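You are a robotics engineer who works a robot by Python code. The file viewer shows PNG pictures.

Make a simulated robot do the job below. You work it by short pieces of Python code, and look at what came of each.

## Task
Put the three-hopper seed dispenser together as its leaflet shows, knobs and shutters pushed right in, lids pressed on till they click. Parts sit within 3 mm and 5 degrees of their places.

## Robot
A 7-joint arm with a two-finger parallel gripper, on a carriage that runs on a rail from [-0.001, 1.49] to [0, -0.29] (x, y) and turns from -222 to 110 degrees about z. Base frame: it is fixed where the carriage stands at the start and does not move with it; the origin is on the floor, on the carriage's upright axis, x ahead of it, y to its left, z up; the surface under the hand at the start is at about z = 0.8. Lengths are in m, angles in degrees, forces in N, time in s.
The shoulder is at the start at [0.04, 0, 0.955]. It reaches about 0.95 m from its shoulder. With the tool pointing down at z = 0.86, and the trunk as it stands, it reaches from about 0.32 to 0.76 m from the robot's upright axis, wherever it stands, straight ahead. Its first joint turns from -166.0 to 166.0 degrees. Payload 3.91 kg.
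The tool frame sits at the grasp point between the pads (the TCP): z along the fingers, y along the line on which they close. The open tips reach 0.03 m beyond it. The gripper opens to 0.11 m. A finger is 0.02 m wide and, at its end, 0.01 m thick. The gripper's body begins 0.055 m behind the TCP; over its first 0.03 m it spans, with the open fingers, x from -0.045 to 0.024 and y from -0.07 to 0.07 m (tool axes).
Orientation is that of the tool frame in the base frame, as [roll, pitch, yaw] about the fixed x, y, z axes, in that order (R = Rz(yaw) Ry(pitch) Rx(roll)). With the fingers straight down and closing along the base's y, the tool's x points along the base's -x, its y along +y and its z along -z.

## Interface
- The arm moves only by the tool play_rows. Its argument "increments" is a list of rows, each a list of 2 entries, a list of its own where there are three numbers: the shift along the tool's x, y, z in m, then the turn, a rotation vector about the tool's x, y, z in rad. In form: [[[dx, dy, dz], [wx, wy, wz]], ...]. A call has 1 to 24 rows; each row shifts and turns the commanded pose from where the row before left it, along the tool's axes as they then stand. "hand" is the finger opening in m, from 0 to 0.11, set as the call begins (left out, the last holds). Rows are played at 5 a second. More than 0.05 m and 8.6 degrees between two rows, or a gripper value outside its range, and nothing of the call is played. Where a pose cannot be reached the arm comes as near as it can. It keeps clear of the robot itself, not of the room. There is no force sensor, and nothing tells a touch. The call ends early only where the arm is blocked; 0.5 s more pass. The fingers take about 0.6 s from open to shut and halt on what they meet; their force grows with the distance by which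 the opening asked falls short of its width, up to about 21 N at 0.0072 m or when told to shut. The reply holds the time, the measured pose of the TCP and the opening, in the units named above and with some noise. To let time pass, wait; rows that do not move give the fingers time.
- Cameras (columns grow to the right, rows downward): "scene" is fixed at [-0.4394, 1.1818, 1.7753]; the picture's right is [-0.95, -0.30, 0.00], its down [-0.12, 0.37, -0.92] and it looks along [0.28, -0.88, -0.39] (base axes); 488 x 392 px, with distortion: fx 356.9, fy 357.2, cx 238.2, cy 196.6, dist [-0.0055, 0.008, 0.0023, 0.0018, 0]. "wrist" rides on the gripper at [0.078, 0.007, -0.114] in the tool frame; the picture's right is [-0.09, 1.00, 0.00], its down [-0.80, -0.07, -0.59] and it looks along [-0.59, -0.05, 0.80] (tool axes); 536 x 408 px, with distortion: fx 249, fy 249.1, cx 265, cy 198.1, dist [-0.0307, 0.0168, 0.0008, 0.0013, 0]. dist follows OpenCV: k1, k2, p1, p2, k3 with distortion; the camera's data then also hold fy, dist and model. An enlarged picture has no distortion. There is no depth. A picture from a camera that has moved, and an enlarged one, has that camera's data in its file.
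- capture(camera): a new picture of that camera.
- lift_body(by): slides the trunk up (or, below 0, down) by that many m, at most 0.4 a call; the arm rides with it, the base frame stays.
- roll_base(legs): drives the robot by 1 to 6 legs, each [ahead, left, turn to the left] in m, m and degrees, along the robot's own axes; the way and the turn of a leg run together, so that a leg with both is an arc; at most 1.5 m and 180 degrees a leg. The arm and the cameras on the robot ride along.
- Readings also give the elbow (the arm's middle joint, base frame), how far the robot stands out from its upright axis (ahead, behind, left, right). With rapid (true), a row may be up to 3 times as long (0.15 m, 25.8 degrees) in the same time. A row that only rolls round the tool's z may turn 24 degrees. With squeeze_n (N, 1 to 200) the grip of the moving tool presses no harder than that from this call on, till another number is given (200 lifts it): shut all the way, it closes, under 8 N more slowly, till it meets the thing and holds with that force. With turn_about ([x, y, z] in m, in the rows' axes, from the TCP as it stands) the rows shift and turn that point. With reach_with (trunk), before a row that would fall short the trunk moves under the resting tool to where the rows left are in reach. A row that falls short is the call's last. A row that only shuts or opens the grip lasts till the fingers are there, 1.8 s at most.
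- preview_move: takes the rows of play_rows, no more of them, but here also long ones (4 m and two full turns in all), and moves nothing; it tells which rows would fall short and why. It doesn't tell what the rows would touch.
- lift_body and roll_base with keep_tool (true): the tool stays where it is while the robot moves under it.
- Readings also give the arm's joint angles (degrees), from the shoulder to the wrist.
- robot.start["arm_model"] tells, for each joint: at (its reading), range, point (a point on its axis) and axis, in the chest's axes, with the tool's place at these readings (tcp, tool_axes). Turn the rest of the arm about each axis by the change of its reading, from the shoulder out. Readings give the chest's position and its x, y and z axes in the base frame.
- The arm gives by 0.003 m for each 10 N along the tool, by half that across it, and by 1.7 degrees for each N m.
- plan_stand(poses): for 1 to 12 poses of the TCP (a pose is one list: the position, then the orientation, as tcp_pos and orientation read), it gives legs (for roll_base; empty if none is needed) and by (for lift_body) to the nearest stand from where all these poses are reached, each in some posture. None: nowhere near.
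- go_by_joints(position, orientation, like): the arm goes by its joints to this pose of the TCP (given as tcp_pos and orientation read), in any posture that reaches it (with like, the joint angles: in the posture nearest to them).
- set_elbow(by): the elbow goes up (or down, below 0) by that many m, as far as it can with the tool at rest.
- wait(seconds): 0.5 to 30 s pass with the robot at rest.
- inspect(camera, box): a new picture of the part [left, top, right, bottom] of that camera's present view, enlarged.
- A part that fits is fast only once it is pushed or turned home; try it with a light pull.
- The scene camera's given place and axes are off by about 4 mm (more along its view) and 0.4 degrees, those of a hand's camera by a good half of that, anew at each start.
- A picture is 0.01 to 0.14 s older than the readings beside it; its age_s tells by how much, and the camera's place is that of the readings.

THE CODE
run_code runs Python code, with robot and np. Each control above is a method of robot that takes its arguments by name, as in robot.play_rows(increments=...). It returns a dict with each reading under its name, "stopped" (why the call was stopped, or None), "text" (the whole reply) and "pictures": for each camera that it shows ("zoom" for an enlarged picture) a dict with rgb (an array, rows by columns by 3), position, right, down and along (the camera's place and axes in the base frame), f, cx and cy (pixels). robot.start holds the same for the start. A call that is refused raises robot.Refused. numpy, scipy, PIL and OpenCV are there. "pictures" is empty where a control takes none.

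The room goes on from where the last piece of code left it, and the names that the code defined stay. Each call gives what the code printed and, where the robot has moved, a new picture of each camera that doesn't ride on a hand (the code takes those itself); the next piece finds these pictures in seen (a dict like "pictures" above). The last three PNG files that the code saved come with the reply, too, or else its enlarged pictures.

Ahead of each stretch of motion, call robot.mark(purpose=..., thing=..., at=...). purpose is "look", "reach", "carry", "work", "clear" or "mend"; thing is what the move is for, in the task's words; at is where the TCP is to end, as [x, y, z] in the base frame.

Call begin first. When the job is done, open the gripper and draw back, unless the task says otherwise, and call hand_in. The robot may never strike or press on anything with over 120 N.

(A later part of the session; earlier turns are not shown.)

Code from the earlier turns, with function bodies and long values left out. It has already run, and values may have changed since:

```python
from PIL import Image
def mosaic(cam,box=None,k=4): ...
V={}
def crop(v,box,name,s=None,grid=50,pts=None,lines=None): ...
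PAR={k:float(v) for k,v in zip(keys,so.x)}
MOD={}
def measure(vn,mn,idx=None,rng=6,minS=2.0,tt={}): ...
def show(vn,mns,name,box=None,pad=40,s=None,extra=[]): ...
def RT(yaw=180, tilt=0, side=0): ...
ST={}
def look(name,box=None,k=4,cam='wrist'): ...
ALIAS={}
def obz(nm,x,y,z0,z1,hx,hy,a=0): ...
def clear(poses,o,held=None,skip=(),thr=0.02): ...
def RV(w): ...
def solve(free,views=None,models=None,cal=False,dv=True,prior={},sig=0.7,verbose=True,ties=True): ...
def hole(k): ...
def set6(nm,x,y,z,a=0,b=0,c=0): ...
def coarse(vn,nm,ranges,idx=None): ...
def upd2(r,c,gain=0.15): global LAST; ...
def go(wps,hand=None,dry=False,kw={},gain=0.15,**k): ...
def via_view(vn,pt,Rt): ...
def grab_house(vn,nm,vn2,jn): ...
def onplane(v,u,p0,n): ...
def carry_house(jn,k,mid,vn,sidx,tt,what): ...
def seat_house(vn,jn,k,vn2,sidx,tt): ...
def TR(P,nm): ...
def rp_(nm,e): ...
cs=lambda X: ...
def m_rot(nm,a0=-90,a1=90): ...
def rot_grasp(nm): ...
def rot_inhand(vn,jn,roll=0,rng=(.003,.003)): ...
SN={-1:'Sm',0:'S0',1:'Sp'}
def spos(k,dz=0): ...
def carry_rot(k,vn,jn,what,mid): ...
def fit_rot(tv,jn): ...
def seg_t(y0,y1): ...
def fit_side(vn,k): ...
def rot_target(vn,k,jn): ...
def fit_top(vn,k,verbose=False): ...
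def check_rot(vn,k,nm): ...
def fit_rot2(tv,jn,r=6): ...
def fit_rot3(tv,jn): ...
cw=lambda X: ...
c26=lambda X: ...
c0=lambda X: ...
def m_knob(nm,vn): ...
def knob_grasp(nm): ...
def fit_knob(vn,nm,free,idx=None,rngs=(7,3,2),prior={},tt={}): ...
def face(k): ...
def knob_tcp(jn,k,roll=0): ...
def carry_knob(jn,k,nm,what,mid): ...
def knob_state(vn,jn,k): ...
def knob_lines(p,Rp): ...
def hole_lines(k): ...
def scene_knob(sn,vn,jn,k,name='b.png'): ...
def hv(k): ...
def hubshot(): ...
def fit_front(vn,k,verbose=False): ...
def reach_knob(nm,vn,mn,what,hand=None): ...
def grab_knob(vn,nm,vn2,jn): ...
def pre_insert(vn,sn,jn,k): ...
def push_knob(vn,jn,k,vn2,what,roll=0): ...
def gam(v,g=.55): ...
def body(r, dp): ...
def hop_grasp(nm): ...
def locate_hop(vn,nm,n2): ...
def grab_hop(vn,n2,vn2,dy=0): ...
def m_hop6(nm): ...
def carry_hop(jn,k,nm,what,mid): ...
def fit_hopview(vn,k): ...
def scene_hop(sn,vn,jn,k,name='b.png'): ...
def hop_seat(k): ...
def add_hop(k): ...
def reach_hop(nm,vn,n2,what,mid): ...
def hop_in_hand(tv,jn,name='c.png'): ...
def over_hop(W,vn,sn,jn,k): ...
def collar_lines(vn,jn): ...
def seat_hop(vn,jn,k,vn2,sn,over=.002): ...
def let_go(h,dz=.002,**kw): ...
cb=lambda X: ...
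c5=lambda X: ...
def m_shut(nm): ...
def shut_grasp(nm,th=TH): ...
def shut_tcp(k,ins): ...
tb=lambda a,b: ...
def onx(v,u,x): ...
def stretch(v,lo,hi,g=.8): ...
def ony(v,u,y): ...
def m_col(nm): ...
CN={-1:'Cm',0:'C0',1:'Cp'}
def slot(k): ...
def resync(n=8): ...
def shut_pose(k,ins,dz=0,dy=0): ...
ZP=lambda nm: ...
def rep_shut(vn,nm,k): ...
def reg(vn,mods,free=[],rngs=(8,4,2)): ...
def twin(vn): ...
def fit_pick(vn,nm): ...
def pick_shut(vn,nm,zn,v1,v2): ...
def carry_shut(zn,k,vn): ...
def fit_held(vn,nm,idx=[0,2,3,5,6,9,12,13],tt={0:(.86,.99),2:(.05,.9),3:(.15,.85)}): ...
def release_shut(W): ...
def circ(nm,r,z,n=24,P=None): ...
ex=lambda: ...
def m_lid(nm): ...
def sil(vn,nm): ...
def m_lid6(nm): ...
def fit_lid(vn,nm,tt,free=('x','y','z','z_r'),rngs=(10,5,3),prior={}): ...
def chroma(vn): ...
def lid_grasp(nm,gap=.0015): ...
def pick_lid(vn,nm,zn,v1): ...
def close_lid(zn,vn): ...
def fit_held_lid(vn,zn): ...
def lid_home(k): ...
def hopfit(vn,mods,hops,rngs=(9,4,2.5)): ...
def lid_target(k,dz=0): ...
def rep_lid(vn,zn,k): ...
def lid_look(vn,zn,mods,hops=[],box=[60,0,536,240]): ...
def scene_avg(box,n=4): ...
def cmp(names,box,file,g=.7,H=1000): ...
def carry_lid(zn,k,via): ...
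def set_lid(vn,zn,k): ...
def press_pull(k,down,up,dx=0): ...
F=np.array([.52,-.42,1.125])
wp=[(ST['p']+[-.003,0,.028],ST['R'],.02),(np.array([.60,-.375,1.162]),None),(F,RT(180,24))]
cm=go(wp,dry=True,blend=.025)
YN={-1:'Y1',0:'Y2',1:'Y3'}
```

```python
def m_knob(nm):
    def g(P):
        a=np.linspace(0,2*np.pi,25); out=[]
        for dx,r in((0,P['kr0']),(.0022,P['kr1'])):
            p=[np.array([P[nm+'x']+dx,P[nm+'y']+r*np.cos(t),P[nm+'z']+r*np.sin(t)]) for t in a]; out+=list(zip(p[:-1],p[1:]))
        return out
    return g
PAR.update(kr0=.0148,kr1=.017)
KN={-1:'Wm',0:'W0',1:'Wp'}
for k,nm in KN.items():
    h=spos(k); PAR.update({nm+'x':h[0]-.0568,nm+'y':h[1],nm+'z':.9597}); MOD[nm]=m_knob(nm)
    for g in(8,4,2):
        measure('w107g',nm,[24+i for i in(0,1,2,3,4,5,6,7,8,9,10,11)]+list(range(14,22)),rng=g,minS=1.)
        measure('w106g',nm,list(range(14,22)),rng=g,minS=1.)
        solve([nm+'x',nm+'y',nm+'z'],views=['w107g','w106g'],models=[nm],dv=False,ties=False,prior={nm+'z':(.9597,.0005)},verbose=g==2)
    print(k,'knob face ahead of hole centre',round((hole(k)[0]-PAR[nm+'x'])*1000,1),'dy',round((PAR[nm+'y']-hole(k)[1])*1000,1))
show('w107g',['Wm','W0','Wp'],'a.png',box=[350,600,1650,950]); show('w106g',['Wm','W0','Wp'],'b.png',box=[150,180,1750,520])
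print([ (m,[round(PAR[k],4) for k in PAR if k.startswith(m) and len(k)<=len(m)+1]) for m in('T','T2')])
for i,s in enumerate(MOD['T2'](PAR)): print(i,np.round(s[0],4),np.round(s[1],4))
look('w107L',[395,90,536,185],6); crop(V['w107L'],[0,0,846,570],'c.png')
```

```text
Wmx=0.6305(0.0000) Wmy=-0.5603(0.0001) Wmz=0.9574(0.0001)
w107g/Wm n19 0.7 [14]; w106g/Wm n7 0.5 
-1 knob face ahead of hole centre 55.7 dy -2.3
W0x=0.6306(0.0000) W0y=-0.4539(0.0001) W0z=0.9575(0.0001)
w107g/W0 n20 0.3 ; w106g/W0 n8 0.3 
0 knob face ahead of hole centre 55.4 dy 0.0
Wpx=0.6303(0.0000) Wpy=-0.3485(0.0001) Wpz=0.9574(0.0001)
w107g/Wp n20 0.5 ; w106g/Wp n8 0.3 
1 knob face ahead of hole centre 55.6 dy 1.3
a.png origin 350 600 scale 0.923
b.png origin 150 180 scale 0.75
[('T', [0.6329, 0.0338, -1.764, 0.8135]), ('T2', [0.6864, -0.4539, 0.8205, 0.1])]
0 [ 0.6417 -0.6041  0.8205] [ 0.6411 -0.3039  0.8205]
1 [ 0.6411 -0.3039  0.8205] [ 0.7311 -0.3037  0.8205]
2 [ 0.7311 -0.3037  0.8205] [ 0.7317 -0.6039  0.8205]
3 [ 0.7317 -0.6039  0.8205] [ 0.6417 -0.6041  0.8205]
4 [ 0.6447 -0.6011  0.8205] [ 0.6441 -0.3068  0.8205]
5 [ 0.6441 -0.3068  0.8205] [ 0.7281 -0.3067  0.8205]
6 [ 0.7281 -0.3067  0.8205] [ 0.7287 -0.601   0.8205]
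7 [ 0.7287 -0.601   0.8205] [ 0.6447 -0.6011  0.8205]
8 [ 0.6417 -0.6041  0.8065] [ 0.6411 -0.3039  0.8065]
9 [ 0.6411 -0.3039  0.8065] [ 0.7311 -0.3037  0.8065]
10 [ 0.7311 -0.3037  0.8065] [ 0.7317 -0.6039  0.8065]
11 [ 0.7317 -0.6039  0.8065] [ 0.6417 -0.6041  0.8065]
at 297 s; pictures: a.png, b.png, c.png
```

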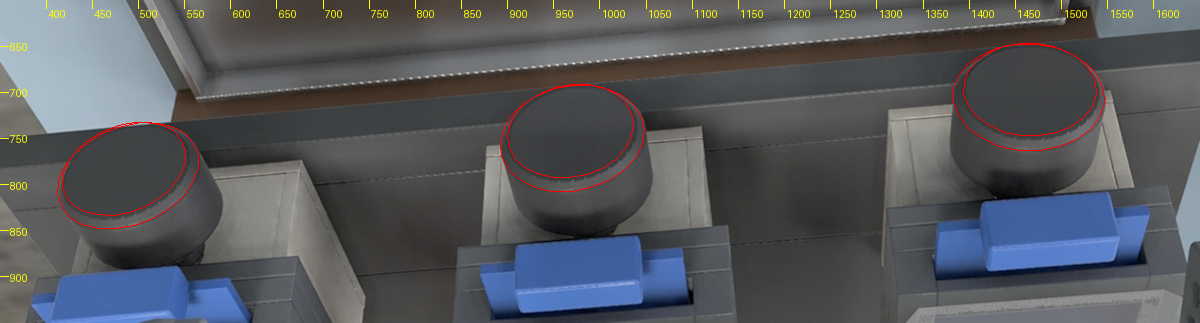

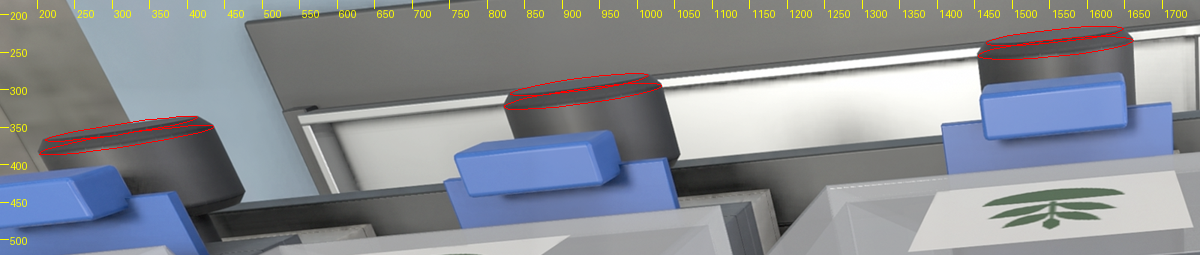

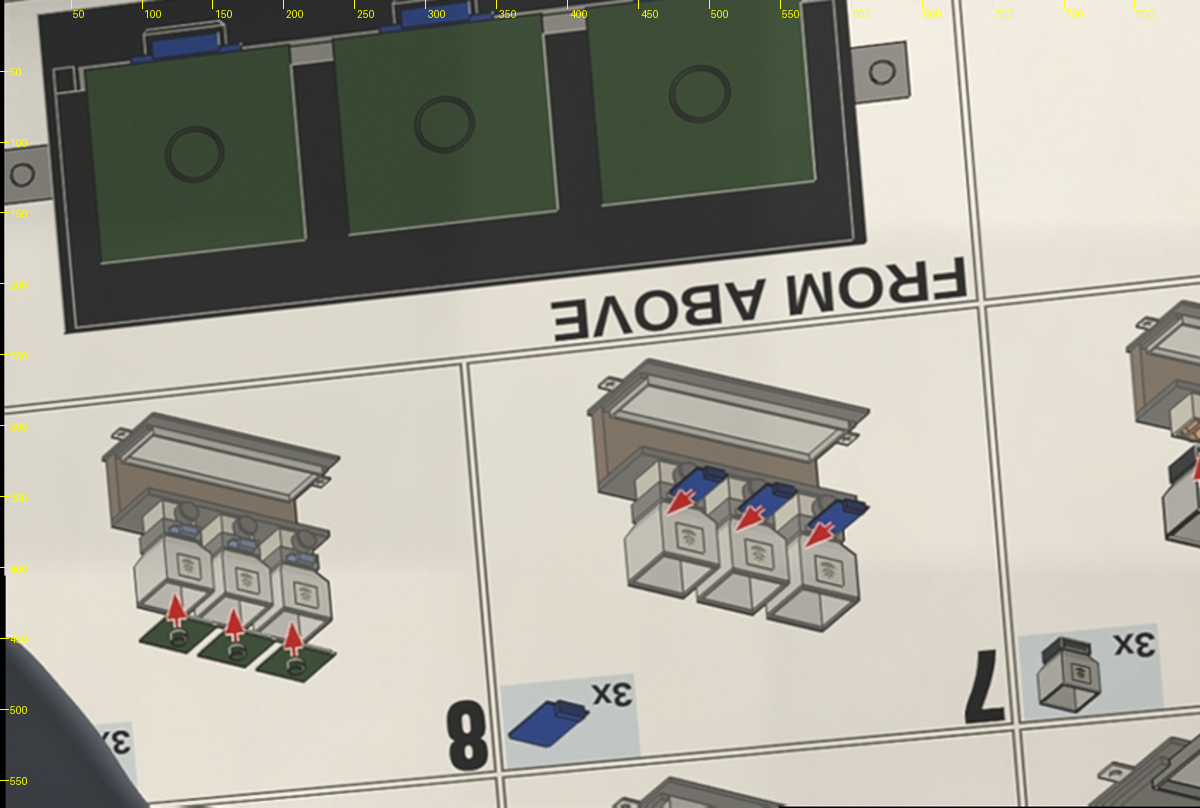

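```python
for g in(3,2):
    for nm in KN.values():
        measure('w107g',nm,[24+i for i in range(12)]+list(range(14,22)),rng=g,minS=1.); measure('w106g',nm,list(range(14,22)),rng=g,minS=1.)
    solve([n+c for n in KN.values() for c in 'xyz']+['kr0','kr1'],views=['w107g','w106g'],models=list(KN.values()),dv=False,ties=False,verbose=g==2)
print('housing hole',[face(k).round(4) for k in(-1,0,1)])
t0={k:PAR[k] for k in PAR if k.startswith('T2')}; print(t0)
for g in(6,3):
    measure('w107g','T2',[0,1,3],rng=g); solve(['T2x','T2y','T2a'],views=['w107g'],models=['T2'],dv=False,ties=False,verbose=g==3)
for k,hn in SN.items():
    for g in(6,3):
        measure('w107g',hn+'v',[4,0,1],rng=g,tt={4:(.75,.97) if k<1 else (.03,.22),0:(.6,.98),1:(.6,.98)}); solve([hn+'x',hn+'y'],views=['w107g'],models=[hn+'v'],dv=False,ties=False,verbose=False)
    print(k,'housing - hole',((spos(k)-hole(k))[:2]*1000).round(1))
show('w107g',['T2','Smv','S0v','Spv'],'a.png',box=[300,150,1750,1000])
V['s108']=scene_avg([108,160,160,202],3); crop(gam(V['s108'],.7),[0,0,488,392],'b.png')
Image.fromarray(robot.capture(camera='scene')['pictures']['scene']['rgb']).crop((0,130,260,392)).resize((1040,1048),Image.LANCZOS).save('c.png')
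```

```text
Wmx=0.6305(0.0000) Wmy=-0.5604(0.0001) Wmz=0.9572(0.0001) W0x=0.6307(0.0000) W0y=-0.4539(0.0001) W0z=0.9573(0.0001) Wpx=0.6303(0.0000) Wpy=-0.3484(0.0001) Wpz=0.9571(0.0001) kr0=0.0147(0.0001) kr1=0.0172(0.0001)
w107g/Wm n19 0.6 [32]; w106g/Wm n7 0.3 ; w107g/W0 n20 0.3 [16]; w106g/W0 n8 0.3 ; w107g/Wp n20 0.2 ; w106g/Wp n8 0.3 
housing hole [array([ 0.6589, -0.5582,  0.9607]), array([ 0.6591, -0.4532,  0.9607]), array([ 0.6592, -0.3495,  0.9607])]
{'T2x': 0.6864, 'T2y': -0.4539, 'T2z': 0.8205, 'T2a': 0.1}
T2x=0.6881(0.0001) T2y=-0.4542(0.0001) T2a=0.11(0.06)
w107g/T2 n3 0.3 [3]
-1 housing - hole [ 0.8 -0.3]
0 housing - hole [1.3 0.9]
1 housing - hole [1.1 1. ]
a.png origin 300 150 scale 0.828
at 297 s; pictures: a.png, b.png, c.png
```

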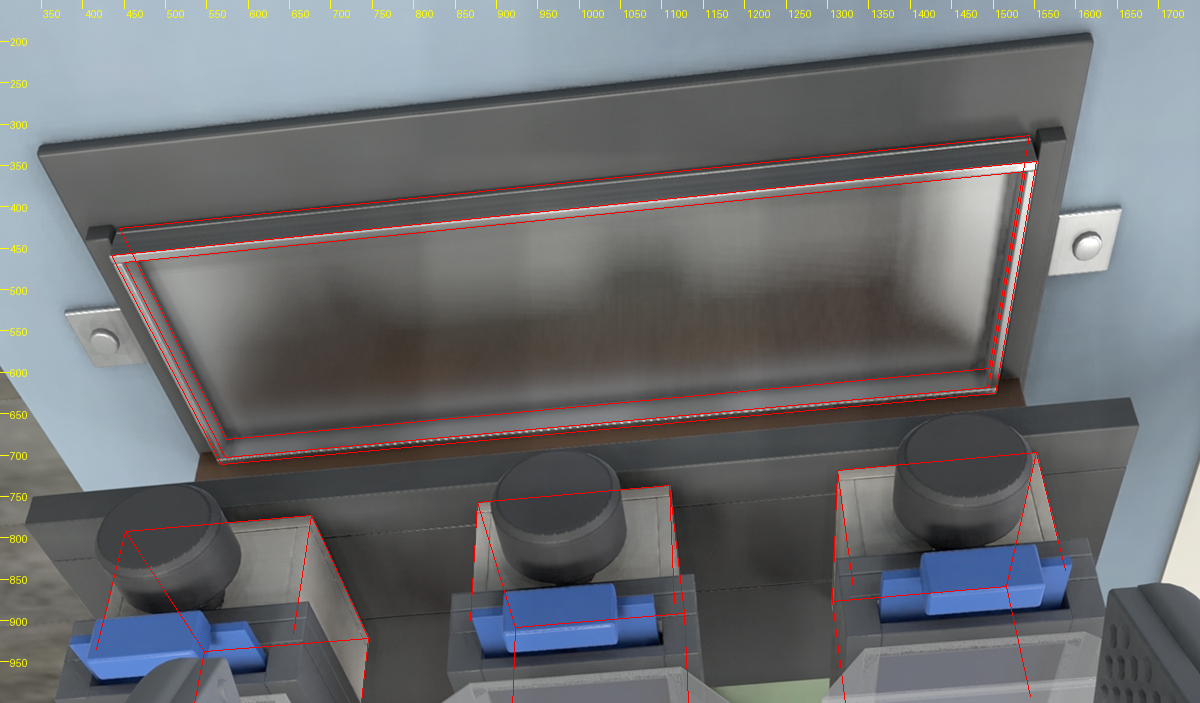

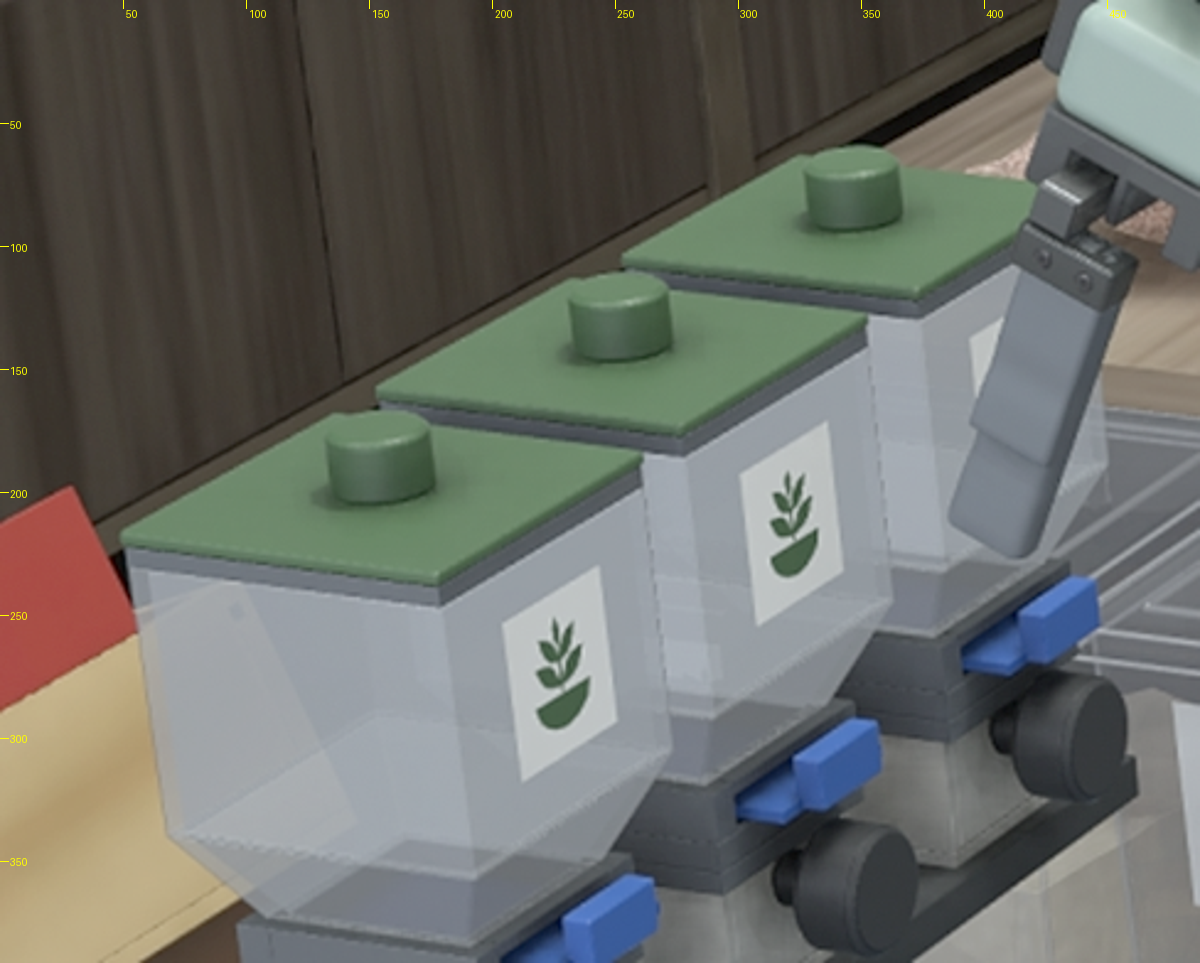

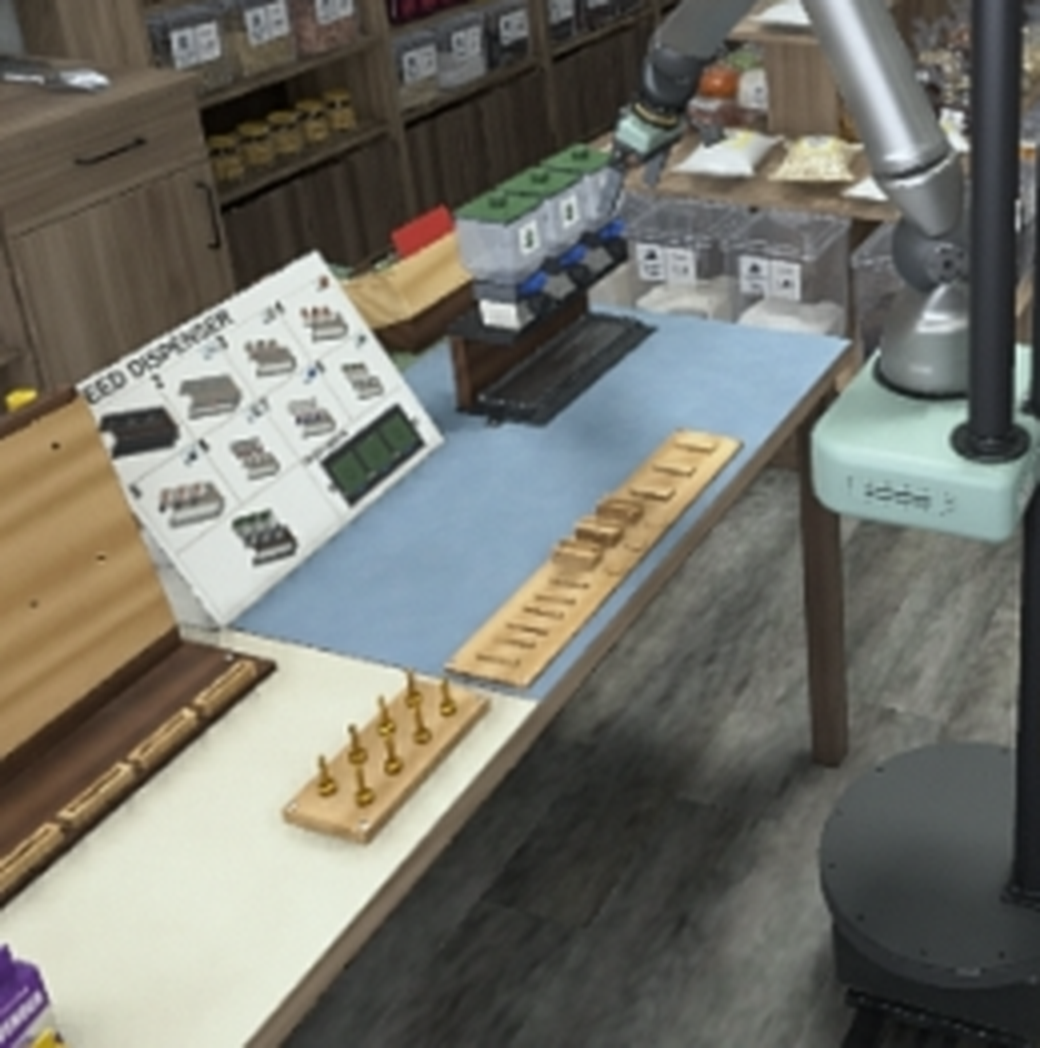

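Request:
hand_in()

```text
Handed in.
```

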